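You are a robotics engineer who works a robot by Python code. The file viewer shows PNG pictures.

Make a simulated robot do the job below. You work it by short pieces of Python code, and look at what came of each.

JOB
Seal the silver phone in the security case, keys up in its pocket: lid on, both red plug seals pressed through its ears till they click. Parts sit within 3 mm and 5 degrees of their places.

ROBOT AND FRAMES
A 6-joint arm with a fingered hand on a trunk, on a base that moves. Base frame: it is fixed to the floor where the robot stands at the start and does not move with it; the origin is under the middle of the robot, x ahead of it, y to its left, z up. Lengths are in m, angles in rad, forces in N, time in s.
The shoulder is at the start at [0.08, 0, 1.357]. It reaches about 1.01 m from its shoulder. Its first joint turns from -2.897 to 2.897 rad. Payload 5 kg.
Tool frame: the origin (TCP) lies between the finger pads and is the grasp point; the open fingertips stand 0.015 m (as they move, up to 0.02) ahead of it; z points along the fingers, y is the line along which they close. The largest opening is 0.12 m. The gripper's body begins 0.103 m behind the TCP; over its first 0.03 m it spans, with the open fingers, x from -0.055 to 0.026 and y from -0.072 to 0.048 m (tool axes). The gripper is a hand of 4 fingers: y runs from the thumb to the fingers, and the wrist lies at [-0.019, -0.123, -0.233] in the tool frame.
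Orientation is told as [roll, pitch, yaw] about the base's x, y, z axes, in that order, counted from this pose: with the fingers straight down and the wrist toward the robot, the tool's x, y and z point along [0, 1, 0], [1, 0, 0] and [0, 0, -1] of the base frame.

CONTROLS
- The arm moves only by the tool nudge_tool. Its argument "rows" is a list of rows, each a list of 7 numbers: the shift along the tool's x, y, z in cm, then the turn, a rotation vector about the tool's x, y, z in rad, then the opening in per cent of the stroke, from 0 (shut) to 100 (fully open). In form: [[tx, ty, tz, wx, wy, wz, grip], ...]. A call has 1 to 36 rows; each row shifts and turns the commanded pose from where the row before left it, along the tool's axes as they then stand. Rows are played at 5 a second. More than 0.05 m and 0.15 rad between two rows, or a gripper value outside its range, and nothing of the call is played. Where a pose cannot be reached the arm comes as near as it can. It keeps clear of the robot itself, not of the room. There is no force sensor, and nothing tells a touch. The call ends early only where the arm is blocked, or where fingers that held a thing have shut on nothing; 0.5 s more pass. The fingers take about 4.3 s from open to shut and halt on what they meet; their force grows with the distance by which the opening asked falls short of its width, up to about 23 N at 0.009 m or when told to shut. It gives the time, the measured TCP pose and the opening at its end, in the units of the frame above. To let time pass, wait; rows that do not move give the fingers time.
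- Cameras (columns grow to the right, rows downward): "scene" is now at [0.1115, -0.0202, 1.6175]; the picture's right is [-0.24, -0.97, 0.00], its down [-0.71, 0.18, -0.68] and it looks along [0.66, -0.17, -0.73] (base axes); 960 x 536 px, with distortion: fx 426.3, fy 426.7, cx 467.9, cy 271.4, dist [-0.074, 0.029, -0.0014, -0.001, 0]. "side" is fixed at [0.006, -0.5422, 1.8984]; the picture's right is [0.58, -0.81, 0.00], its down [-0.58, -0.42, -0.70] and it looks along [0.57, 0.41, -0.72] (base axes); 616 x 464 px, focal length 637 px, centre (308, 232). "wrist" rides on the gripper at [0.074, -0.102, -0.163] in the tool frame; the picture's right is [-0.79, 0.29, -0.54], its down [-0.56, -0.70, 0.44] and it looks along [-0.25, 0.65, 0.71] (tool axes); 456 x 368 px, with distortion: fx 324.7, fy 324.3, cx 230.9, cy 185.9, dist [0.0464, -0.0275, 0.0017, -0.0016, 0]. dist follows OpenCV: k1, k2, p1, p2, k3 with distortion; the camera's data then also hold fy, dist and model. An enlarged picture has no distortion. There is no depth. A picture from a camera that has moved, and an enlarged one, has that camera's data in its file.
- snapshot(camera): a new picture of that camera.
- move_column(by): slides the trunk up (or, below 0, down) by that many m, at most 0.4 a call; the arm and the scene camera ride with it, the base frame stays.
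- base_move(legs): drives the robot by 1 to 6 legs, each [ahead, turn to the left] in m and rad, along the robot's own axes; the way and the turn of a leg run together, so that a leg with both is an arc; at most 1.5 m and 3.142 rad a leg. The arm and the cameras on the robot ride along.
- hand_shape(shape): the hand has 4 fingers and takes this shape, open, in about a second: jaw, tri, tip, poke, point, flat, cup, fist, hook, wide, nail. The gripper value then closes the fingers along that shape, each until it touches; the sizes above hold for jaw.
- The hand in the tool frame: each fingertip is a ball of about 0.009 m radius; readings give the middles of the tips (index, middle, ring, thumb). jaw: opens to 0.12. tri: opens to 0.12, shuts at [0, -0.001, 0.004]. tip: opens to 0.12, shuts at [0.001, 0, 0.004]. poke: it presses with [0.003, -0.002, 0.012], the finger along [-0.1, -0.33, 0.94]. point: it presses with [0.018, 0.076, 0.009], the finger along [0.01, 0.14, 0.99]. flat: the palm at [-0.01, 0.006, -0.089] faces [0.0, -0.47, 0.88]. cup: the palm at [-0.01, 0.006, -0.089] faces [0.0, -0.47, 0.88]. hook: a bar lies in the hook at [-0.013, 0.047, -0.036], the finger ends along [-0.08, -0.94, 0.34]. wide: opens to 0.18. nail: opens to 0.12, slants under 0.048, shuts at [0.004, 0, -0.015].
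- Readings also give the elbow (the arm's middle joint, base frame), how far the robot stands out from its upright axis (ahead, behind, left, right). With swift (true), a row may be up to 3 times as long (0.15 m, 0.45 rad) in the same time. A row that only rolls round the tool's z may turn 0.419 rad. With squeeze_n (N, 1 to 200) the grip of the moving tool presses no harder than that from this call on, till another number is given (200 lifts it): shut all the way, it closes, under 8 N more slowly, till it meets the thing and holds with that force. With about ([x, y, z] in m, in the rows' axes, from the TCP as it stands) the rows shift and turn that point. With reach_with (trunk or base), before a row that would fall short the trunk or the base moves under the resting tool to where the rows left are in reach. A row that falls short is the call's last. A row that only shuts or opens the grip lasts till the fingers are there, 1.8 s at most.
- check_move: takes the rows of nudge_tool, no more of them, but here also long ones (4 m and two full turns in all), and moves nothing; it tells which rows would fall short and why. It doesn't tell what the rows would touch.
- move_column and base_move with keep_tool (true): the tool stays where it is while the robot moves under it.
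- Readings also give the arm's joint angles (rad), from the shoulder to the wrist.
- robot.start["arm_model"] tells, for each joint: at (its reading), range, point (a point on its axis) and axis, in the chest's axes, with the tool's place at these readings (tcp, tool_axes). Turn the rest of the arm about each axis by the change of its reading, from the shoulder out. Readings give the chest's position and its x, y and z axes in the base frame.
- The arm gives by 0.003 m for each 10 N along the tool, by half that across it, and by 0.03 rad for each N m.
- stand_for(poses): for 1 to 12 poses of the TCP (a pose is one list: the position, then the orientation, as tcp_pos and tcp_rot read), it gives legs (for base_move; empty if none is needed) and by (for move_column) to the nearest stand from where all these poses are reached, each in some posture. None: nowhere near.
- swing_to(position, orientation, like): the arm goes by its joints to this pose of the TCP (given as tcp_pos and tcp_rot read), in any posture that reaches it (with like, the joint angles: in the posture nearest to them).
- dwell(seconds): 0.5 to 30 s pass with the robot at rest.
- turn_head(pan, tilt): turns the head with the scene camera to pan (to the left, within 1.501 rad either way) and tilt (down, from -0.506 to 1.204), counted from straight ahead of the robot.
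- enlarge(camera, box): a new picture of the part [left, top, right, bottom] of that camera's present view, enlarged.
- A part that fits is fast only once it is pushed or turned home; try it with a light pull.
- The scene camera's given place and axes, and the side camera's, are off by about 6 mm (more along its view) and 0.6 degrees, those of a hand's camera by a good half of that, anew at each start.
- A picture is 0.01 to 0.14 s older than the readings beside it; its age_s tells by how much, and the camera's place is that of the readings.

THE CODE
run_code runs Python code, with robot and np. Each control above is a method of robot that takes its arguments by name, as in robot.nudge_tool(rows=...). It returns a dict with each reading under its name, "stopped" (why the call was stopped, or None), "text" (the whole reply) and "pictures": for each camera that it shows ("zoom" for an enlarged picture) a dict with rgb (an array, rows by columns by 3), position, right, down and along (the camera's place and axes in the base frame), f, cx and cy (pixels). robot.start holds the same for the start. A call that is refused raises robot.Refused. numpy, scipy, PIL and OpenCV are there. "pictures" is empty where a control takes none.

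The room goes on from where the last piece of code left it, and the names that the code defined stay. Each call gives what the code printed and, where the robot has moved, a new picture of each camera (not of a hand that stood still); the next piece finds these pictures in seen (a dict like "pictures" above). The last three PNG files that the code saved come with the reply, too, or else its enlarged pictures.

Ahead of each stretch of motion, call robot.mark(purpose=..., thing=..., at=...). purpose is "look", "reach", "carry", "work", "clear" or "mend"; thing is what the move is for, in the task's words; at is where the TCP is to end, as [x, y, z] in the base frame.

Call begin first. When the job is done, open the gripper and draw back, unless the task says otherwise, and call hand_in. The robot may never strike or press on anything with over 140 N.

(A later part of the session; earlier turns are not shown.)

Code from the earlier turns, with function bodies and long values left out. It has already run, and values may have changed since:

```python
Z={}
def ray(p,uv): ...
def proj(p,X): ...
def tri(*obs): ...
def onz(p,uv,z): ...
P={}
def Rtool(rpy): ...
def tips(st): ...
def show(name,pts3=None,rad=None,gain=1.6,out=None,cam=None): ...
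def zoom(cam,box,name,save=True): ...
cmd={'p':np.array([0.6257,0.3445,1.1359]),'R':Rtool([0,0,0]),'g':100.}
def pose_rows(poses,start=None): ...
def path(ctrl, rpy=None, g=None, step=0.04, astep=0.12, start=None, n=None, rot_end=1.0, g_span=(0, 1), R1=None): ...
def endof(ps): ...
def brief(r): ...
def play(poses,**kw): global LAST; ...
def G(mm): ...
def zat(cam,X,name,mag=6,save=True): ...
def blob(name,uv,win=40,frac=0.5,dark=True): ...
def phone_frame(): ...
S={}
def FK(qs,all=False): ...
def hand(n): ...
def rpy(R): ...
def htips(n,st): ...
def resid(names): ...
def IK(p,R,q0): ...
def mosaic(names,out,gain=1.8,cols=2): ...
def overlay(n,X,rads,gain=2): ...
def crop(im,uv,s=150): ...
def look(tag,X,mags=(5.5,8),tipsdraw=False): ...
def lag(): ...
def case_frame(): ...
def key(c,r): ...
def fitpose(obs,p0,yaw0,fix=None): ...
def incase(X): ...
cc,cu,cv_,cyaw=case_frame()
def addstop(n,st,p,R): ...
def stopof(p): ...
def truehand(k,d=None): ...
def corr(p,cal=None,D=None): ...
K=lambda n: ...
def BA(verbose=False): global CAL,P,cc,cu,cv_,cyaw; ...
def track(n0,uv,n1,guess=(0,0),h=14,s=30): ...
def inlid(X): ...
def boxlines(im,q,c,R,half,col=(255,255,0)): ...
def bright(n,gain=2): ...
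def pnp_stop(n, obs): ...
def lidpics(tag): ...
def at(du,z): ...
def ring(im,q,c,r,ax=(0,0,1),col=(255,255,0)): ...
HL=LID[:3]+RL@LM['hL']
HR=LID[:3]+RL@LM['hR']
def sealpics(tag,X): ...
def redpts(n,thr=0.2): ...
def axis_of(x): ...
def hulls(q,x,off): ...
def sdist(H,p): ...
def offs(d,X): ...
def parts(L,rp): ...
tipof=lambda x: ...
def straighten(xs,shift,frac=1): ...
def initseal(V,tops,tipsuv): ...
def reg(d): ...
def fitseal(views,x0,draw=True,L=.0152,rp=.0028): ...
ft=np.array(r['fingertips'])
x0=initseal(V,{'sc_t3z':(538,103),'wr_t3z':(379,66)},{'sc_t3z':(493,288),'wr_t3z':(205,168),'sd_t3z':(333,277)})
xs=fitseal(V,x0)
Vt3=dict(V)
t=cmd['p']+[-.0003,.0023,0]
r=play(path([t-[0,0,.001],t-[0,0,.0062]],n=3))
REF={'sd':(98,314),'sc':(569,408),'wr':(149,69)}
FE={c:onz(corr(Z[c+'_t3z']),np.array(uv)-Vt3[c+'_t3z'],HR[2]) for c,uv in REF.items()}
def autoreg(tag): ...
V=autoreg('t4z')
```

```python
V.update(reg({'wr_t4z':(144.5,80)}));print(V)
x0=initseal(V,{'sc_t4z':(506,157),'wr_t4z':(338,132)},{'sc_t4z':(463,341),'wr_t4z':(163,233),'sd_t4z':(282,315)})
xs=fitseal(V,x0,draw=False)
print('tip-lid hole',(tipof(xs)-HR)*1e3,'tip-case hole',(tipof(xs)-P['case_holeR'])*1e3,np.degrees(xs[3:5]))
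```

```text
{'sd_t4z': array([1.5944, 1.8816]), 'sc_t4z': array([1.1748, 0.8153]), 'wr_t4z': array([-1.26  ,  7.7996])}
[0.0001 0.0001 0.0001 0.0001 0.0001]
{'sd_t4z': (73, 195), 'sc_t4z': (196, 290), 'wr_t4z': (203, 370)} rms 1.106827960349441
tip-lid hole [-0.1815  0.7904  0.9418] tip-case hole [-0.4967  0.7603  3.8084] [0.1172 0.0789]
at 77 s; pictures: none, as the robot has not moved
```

```python
t=cmd['p']+[.0005,-.0007,0]
robot.mark(purpose='work',thing='red plug seal',at=[float(t[0]),float(t[1]),0.937])
r=play([(t-[0,0,d],cmd['R'],0) for d in (.0008,.0028,.005,.0072)]);S['t5']=r
sealpics('t5z',HR+[0,0,.016]);addstop('wr_t5z',r,cmd['p'].copy(),cmd['R'].copy())
print('ear',track('sc_t4z',(567.7,407.9),'sc_t5z',s=14),'cap',track('sc_t4z',(520,135),'sc_t5z',(-8,30),h=22,s=24))
```

```text
stopped None
t 77.9
tcp_pos [0.7148, -0.4023, 0.9474]
tcp_rot [0.0, -0.003, -1.448]
width 0.0114
fingertips [[0.0021, 0.0138, 0.004], [-0.0104, -0.0029, -0.0689], [-0.0334, -0.005, -0.0781], [0.0012, -0.0134, 0.0035]]
joint angles [0.44, 0.833, 0.0, 1.049, -0.538, -1.508, 0.939]
elbow [0.3749, -0.1409, 1.1125]
chest position [0.0, -0.0001, 1.358]
cmd [ 0.7131 -0.4019  0.9476] [ 0.    0.   -1.45] 0
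hand [ 0.7145 -0.4026  0.9465] [-0.0018 -0.0032 -1.4469]
ear (np.float64(567.8188857704401), np.float64(408.36336942911146)) cap (np.float64(529.3090610206127), np.float64(162.83098185062408))
at 78 s; pictures: scene, wrist, side, sd_t5z.png, sc_t5z.png, wr_t5z.png
```

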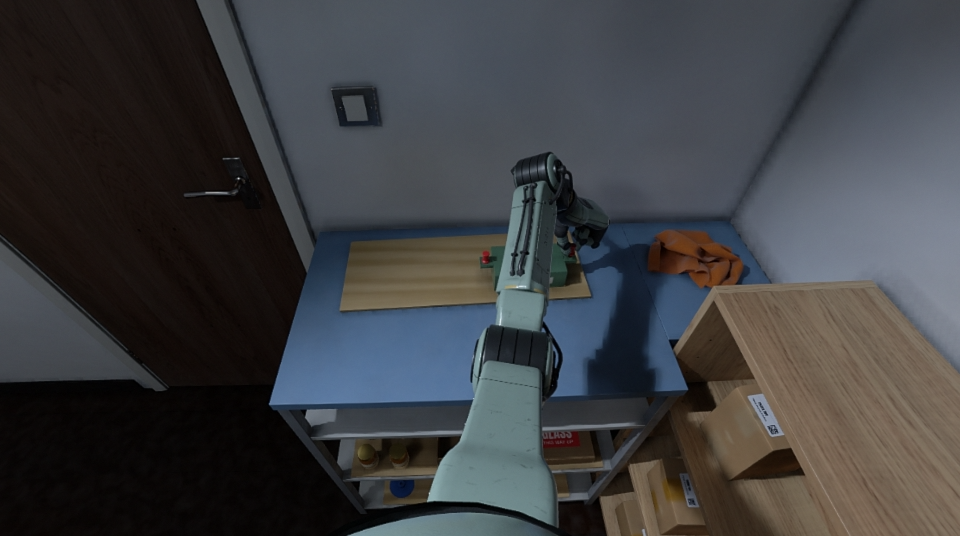

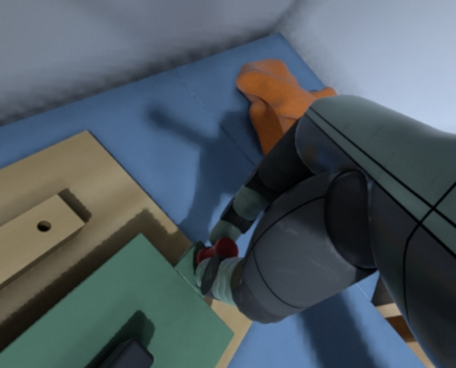

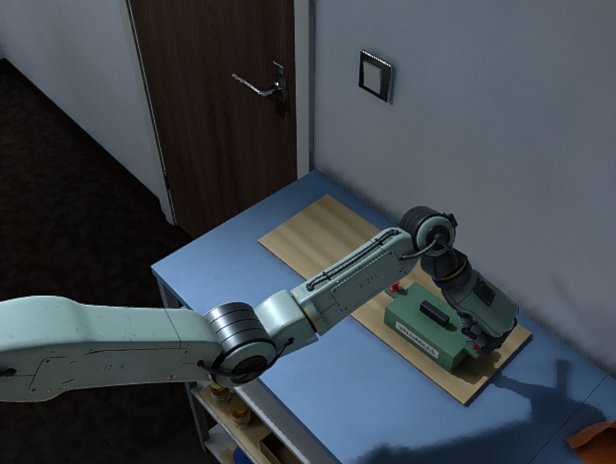

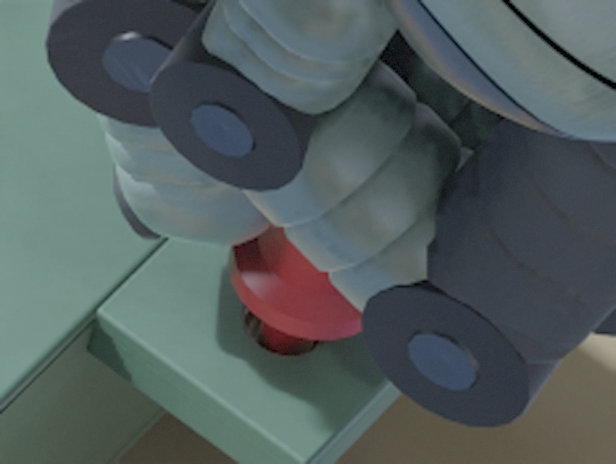

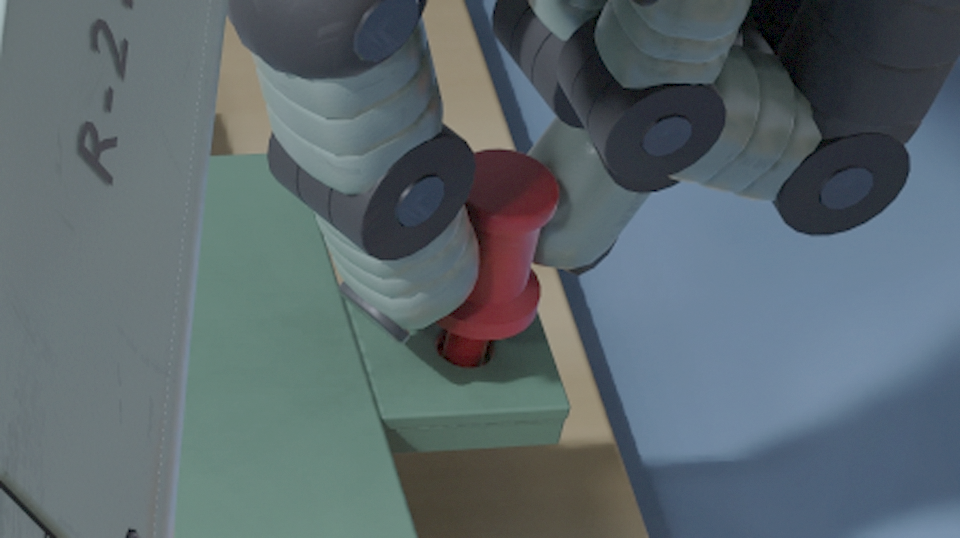

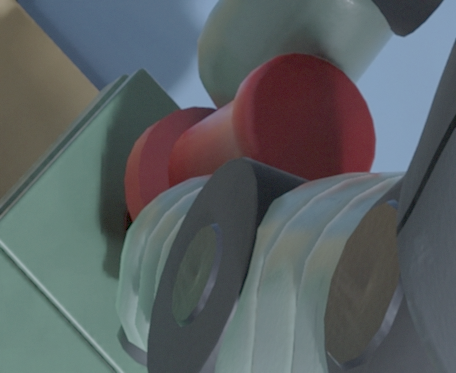

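```python
V=autoreg('t5z');V.update(reg({'wr_t5z':(141,69)}))
top,e=tri((corr(Z['sc_t5z']),np.array((505,184))-V['sc_t5z']),(corr(Z['wr_t5z']),np.array((308,126))-V['wr_t5z']))
xs=fitseal(V,np.r_[top-[0,0,.0235],0,0],draw=False);h=xs[2]-HR[2]
print('flange-case hole',(xs[:3]-P['case_holeR'])*1e3,h,np.degrees(xs[3:5]))
if h<0.011:
    t=cmd['p'].copy();t[:2]-=0.5*(xs[:2]-P['case_holeR'][:2])
    r=play([(t-[0,0,d],cmd['R'],0) for d in (.0025,.005,.0075,h,h+.002,h+.004)]);S['t6']=r
    sealpics('t6z',HR+[0,0,.016]);addstop('wr_t6z',r,cmd['p'].copy(),cmd['R'].copy())
```

```text
{'sd_t5z': (np.float64(97.56822635930848), np.float64(314.78747963674596)), 'sc_t5z': (np.float64(567.9341287760622), np.float64(408.4937871740969)), 'wr_t5z': (np.float64(127.5044605752214), np.float64(52.87670181659465))}
{'sd_t5z': (49, 181), 'sc_t5z': (140, 276), 'wr_t5z': (188, 347)} rms 0.9323260773632603
flange-case hole [ 0.3881 -0.5552 12.3854] 0.00951877418114666 [ 0.5749 -0.8473]
stopped None
t 79.4
tcp_pos [0.7133, -0.4024, 0.9367]
tcp_rot [0.002, -0.007, -1.448]
width 0.0115
fingertips [[0.0021, 0.0138, 0.004], [-0.0104, -0.0029, -0.0689], [-0.0334, -0.005, -0.0781], [0.0012, -0.0134, 0.0035]]
joint angles [0.438, 0.822, 0.0, 1.038, -0.539, -1.489, 0.951]
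elbow [0.3757, -0.1379, 1.1098]
chest position [-0.0005, -0.0004, 1.3574]
cmd [ 0.7129 -0.4017  0.9341] [ 0.    0.   -1.45] 0
hand [ 0.7114 -0.4015  0.9366] [-0.0002 -0.0072 -1.4466]
at 79 s; pictures: scene, wrist, side, sd_t6z.png, sc_t6z.png, wr_t6z.png
```

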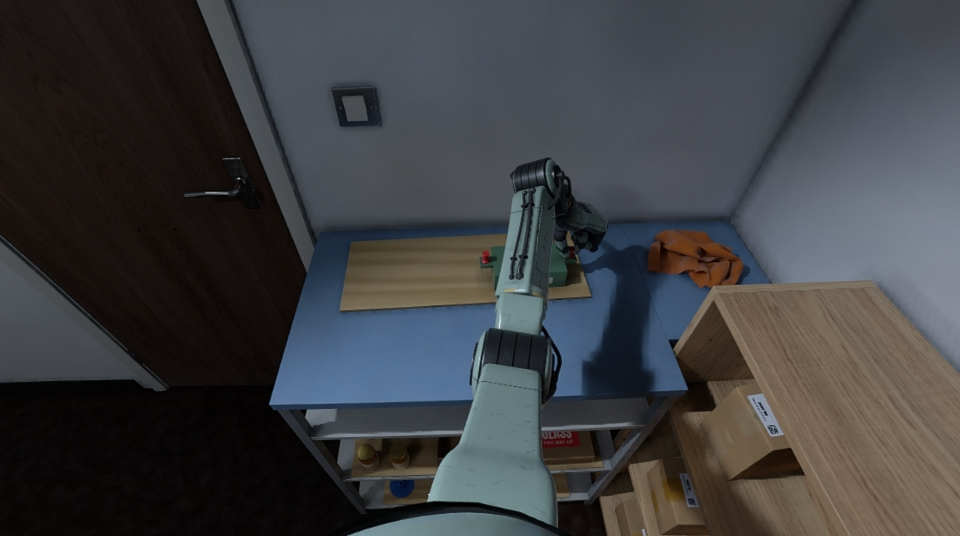

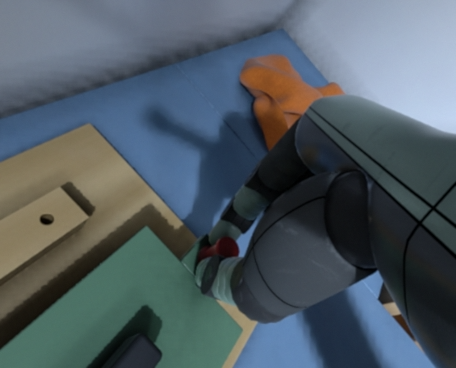

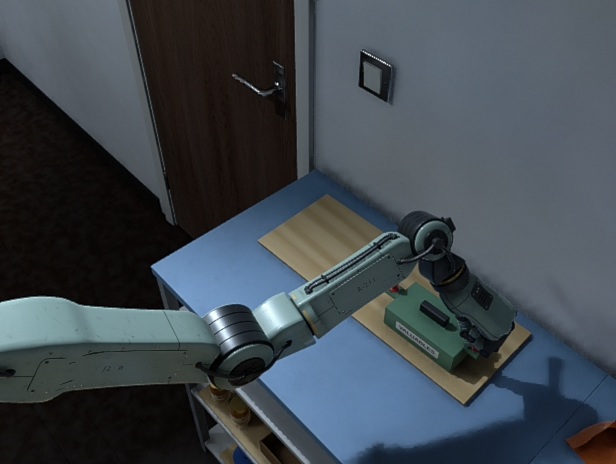

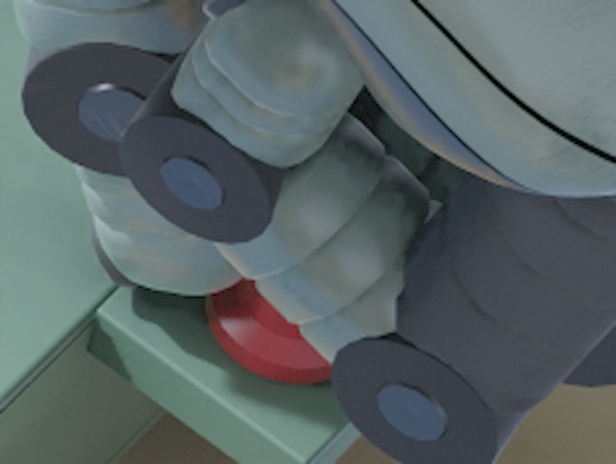

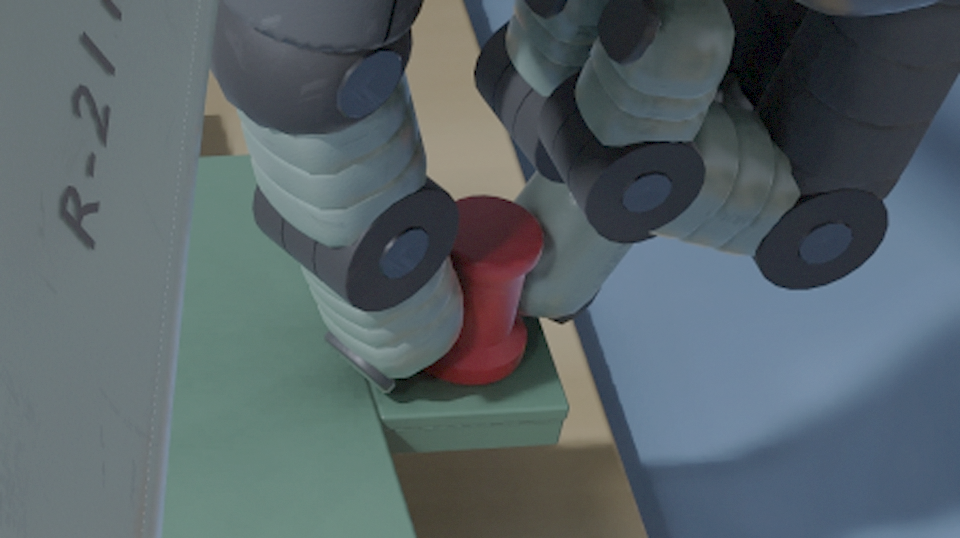

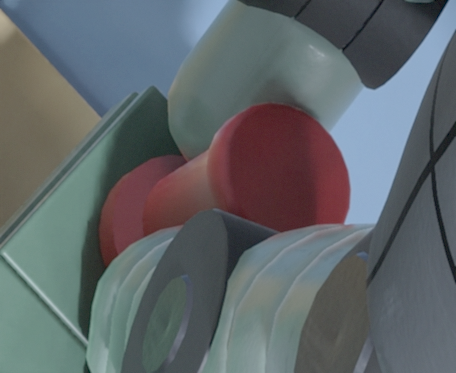

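```python
V=autoreg('t6z');V.update(reg({'wr_t6z':(152,86)}))
top,e=tri((corr(Z['sc_t6z']),np.array((490,231))-V['sc_t6z']),(corr(Z['wr_t6z']),np.array((283,175))-V['wr_t6z']))
xs=fitseal(V,np.r_[top-[0,0,.0235],0,0],draw=False);h=xs[2]-HR[2]
print('flange-case hole',(xs[:3]-P['case_holeR'])*1e3,h,np.degrees(xs[3:5]))
if h<0.0013:
    t=cmd['p'].copy()
    robot.mark(purpose='work',thing='red plug seal',at=[float(t[0]),float(t[1]),0.939])
    r=play([(t+[0,0,d],cmd['R'],0) for d in (.002,.004,.006,.0078)]);S['t7']=r
    sealpics('t7z',HR+[0,0,.016])
    print('ear',track('sc_t6z',(567,408),'sc_t7z',s=14),'cap',track('sc_t6z',(485,205),'sc_t7z',h=20,s=24),'flange',track('sc_t6z',(490,375),'sc_t7z',h=22,s=24),'knuckle',track('sc_t6z',(825,243),'sc_t7z',h=35,s=28))
```

```text
{'sd_t6z': (np.float64(97.16316891413999), np.float64(314.7816890157037)), 'sc_t6z': (np.float64(566.8685976395707), np.float64(408.97286816363044)), 'wr_t6z': (np.float64(138.0361192405934), np.float64(69.85474410807473))}
{'sd_t6z': (54, 157), 'sc_t6z': (139, 256), 'wr_t6z': (191, 329)} rms 0.8854048494470432
flange-case hole [-0.0877 -0.0455  3.5638] 0.0006971101536876745 [0.0292 0.6507]
stopped None
t 80.5
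tcp_pos [0.7121, -0.4019, 0.9394]
tcp_rot [-0.002, -0.001, -1.448]
width 0.011
fingertips [[0.0021, 0.0138, 0.004], [-0.0104, -0.0029, -0.0689], [-0.0334, -0.005, -0.0781], [0.0012, -0.0134, 0.0035]]
joint angles [0.44, 0.824, 0.0, 1.044, -0.538, -1.497, 0.946]
elbow [0.3757, -0.1379, 1.1098]
chest position [0.0004, 0.0002, 1.3566]
cmd [ 0.7129 -0.4017  0.9419] [ 0.    0.   -1.45] 0
hand [ 0.7132 -0.4008  0.9398] [-0.0029 -0.0016 -1.4478]
ear (np.float64(568.5658898055553), np.float64(406.7396369576454)) cap (np.float64(486.85568134486675), np.float64(203.75010077655315)) flange (np.float64(496.70378813147545), np.float64(371.62740939855576)) knuckle (np.float64(831.6682520806789), np.float64(231.9138163998723))
at 81 s; pictures: scene, wrist, side, sd_t7z.png, sc_t7z.png, wr_t7z.png
```

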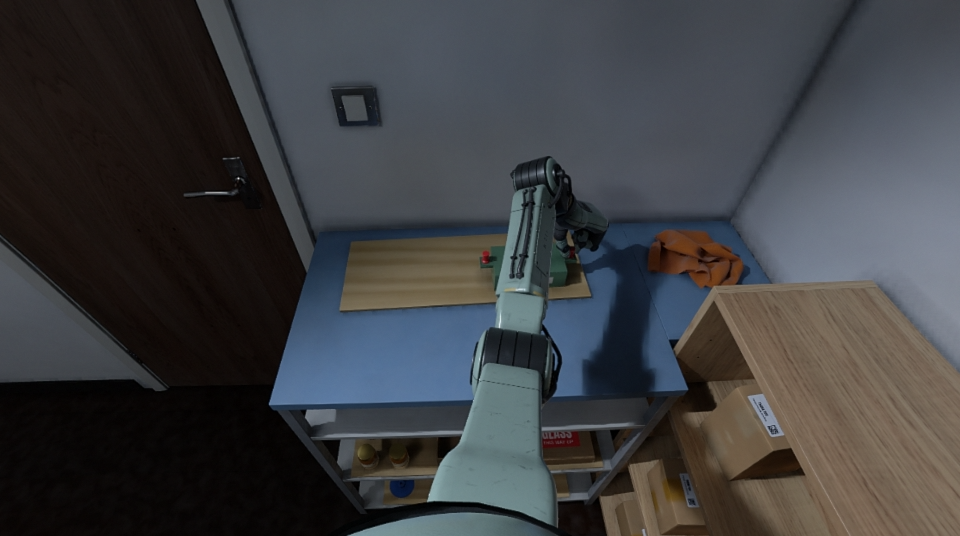

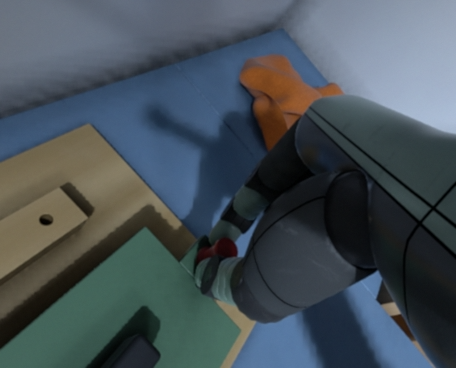

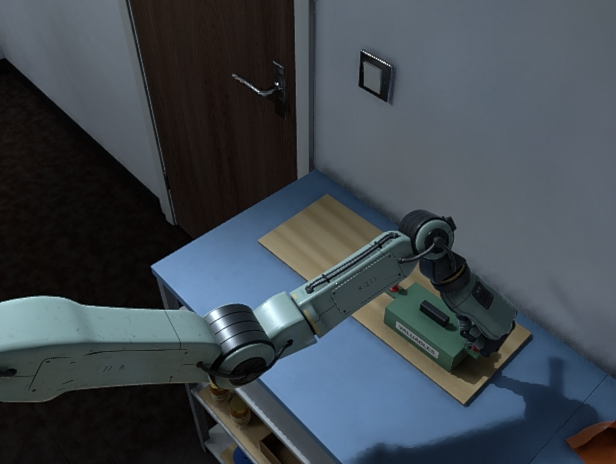

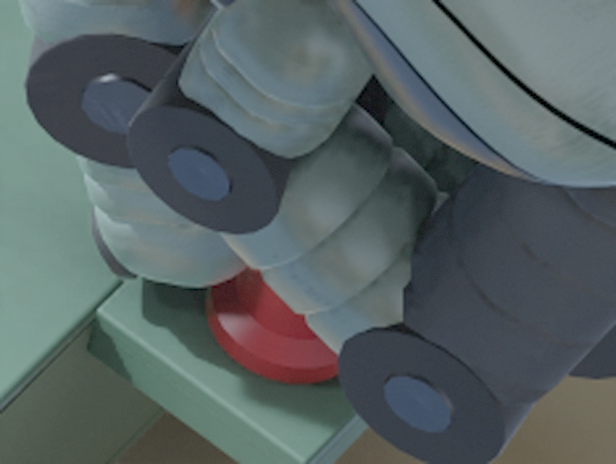

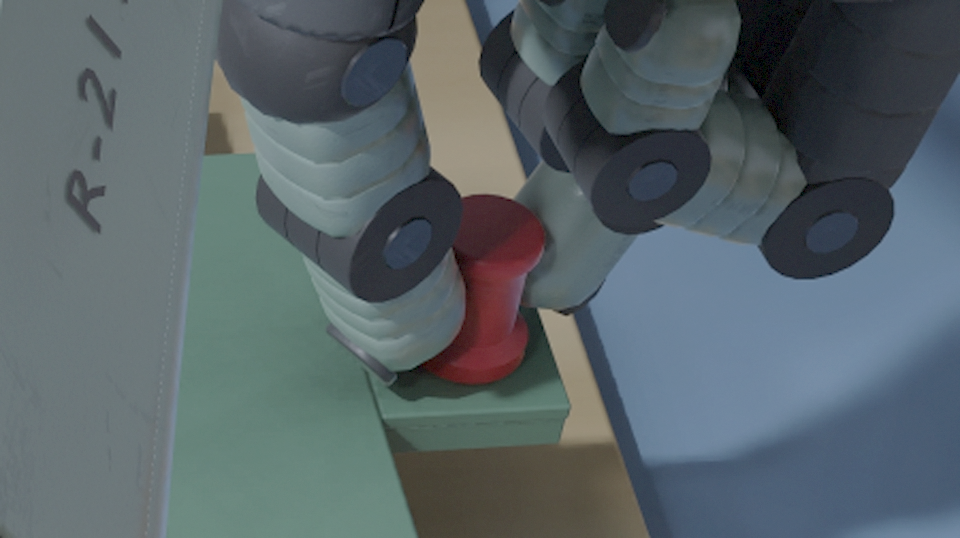

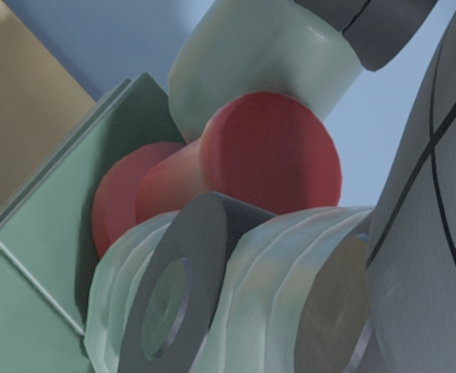

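```python
p0=cmd['p'].copy();t=np.array([0.69,-0.40,1.075])
robot.mark(purpose='clear',thing='red plug seal',at=[float(a) for a in t])
ps0=[(p0-[0,0,.002],cmd['R'],G(14)),(p0-[0,0,.002],cmd['R'],G(28))]+[(p0+[0,0,d],cmd['R'],G(g)) for d,g in ((.002,29),(.011,32),(.025,37))]
ps=path([p0+[0,0,.08],t],g=G(70),start=endof(ps0),step=.028)
txt=robot.check_move(rows=pose_rows(ps0+ps))['text'];print(txt)
if txt.startswith('every row'):
    r=play(ps0+ps)
    zat('side',cc,'sd_end',4.5);zat('scene',cc,'sc_end',7);zat('wrist',cc,'wr_end',1.5)
    for k,H in (('L',HL),('R',HR)):
        for n in ('sd_end','sc_end'): print(k,n,proj(corr(Z[n]),H+[0,0,.0245])[0])
    print(proj(corr(Z['sd_end']),np.array([P['lab_TL'],P['lab_BR'],P['case_FRb']])))
```

```text
every row is in reach
fingertips at the last pose, as now bent (base frame): [[0.695, -0.412, 1.071], [0.679, -0.398, 1.144], [0.657, -0.399, 1.153], [0.689, -0.386, 1.072]]
stopped None
t 84.0
tcp_pos [0.6897, -0.4002, 1.0768]
tcp_rot [0.002, -0.005, -1.447]
width 0.0667
fingertips [[0.0005, 0.0431, 0.0049], [-0.0106, -0.0037, -0.055], [-0.033, -0.0079, -0.0651], [0.0002, -0.0438, 0.0034]]
joint angles [0.456, 0.906, 0.0, 1.307, -0.545, -1.784, 0.757]
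elbow [0.3901, -0.1509, 1.1361]
chest position [-0.0001, 0.0005, 1.3566]
cmd [ 0.69  -0.4    1.075] [ 0.    0.   -1.45] 58.333333333333336
L sd_end [138.2786  62.7813]
L sc_end [186.5275 224.4058]
R sd_end [510.0456 329.4767]
R sc_end [783.1284 191.4545]
[[142.5064 243.4193]
 [325.803  413.6358]
 [379.5938 477.411 ]]
at 84 s; pictures: scene, wrist, side, sd_end.png, sc_end.png, wr_end.png
```

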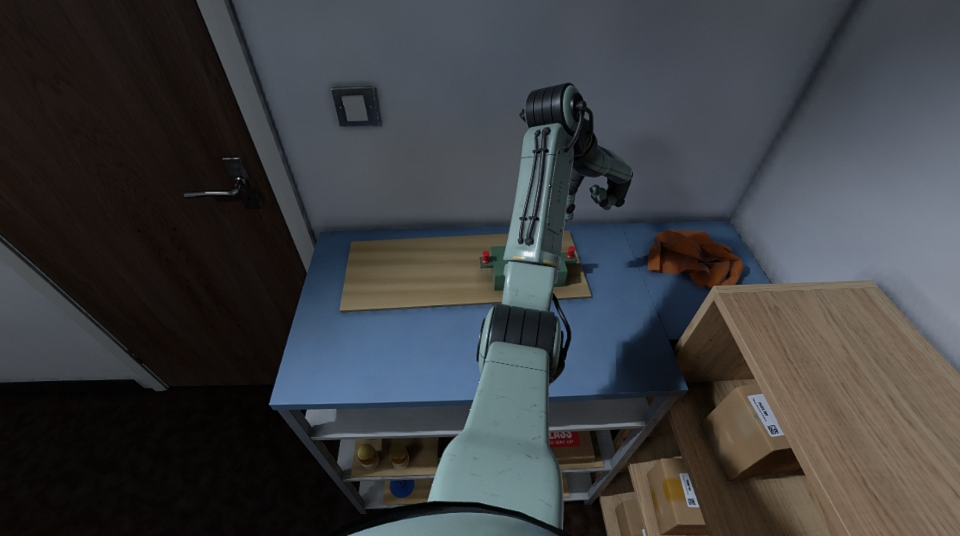

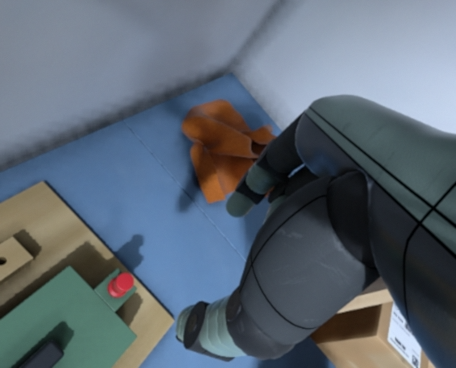

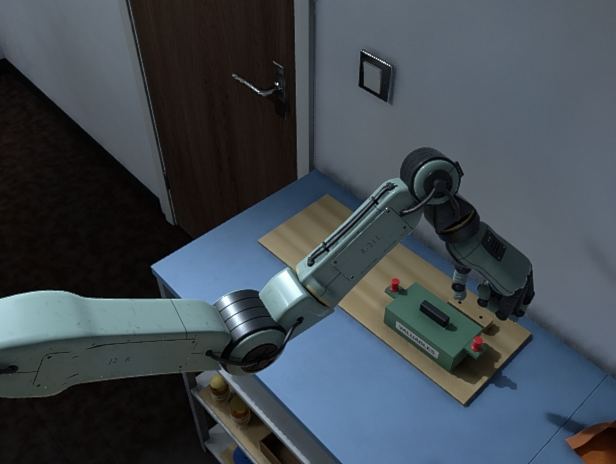

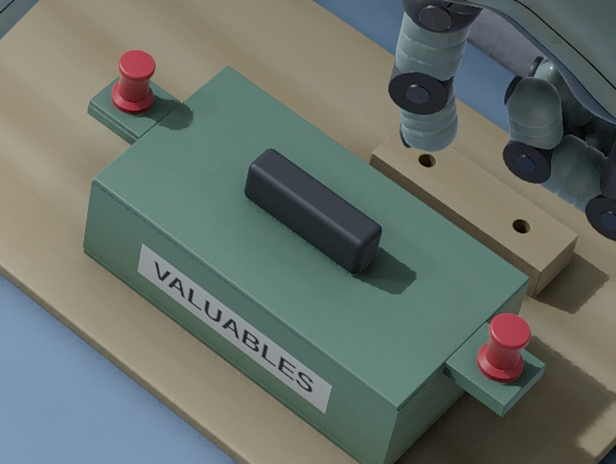

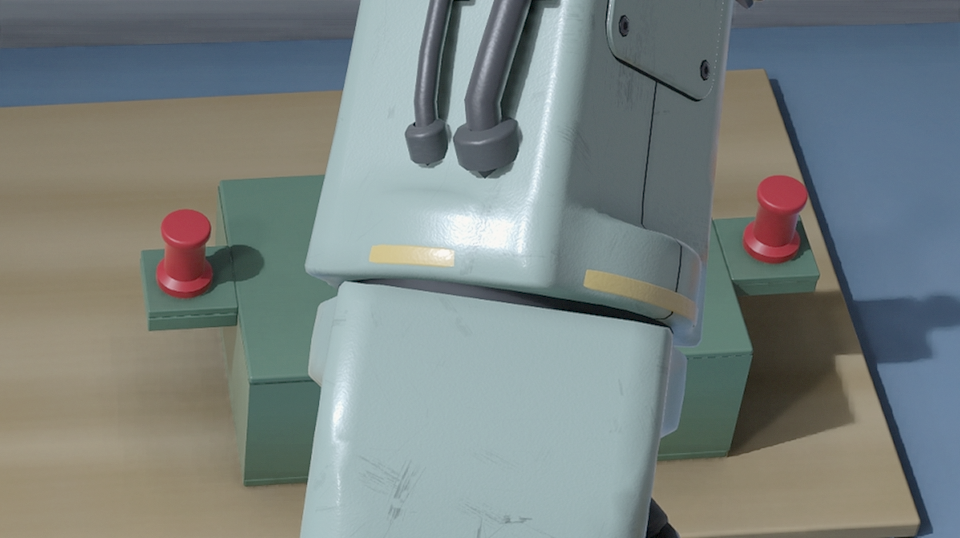

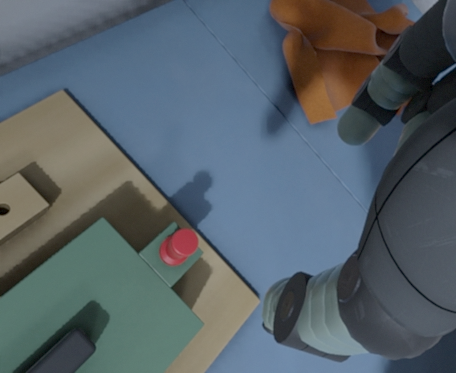

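Request:
hand_in()

```text
Handed in.
```

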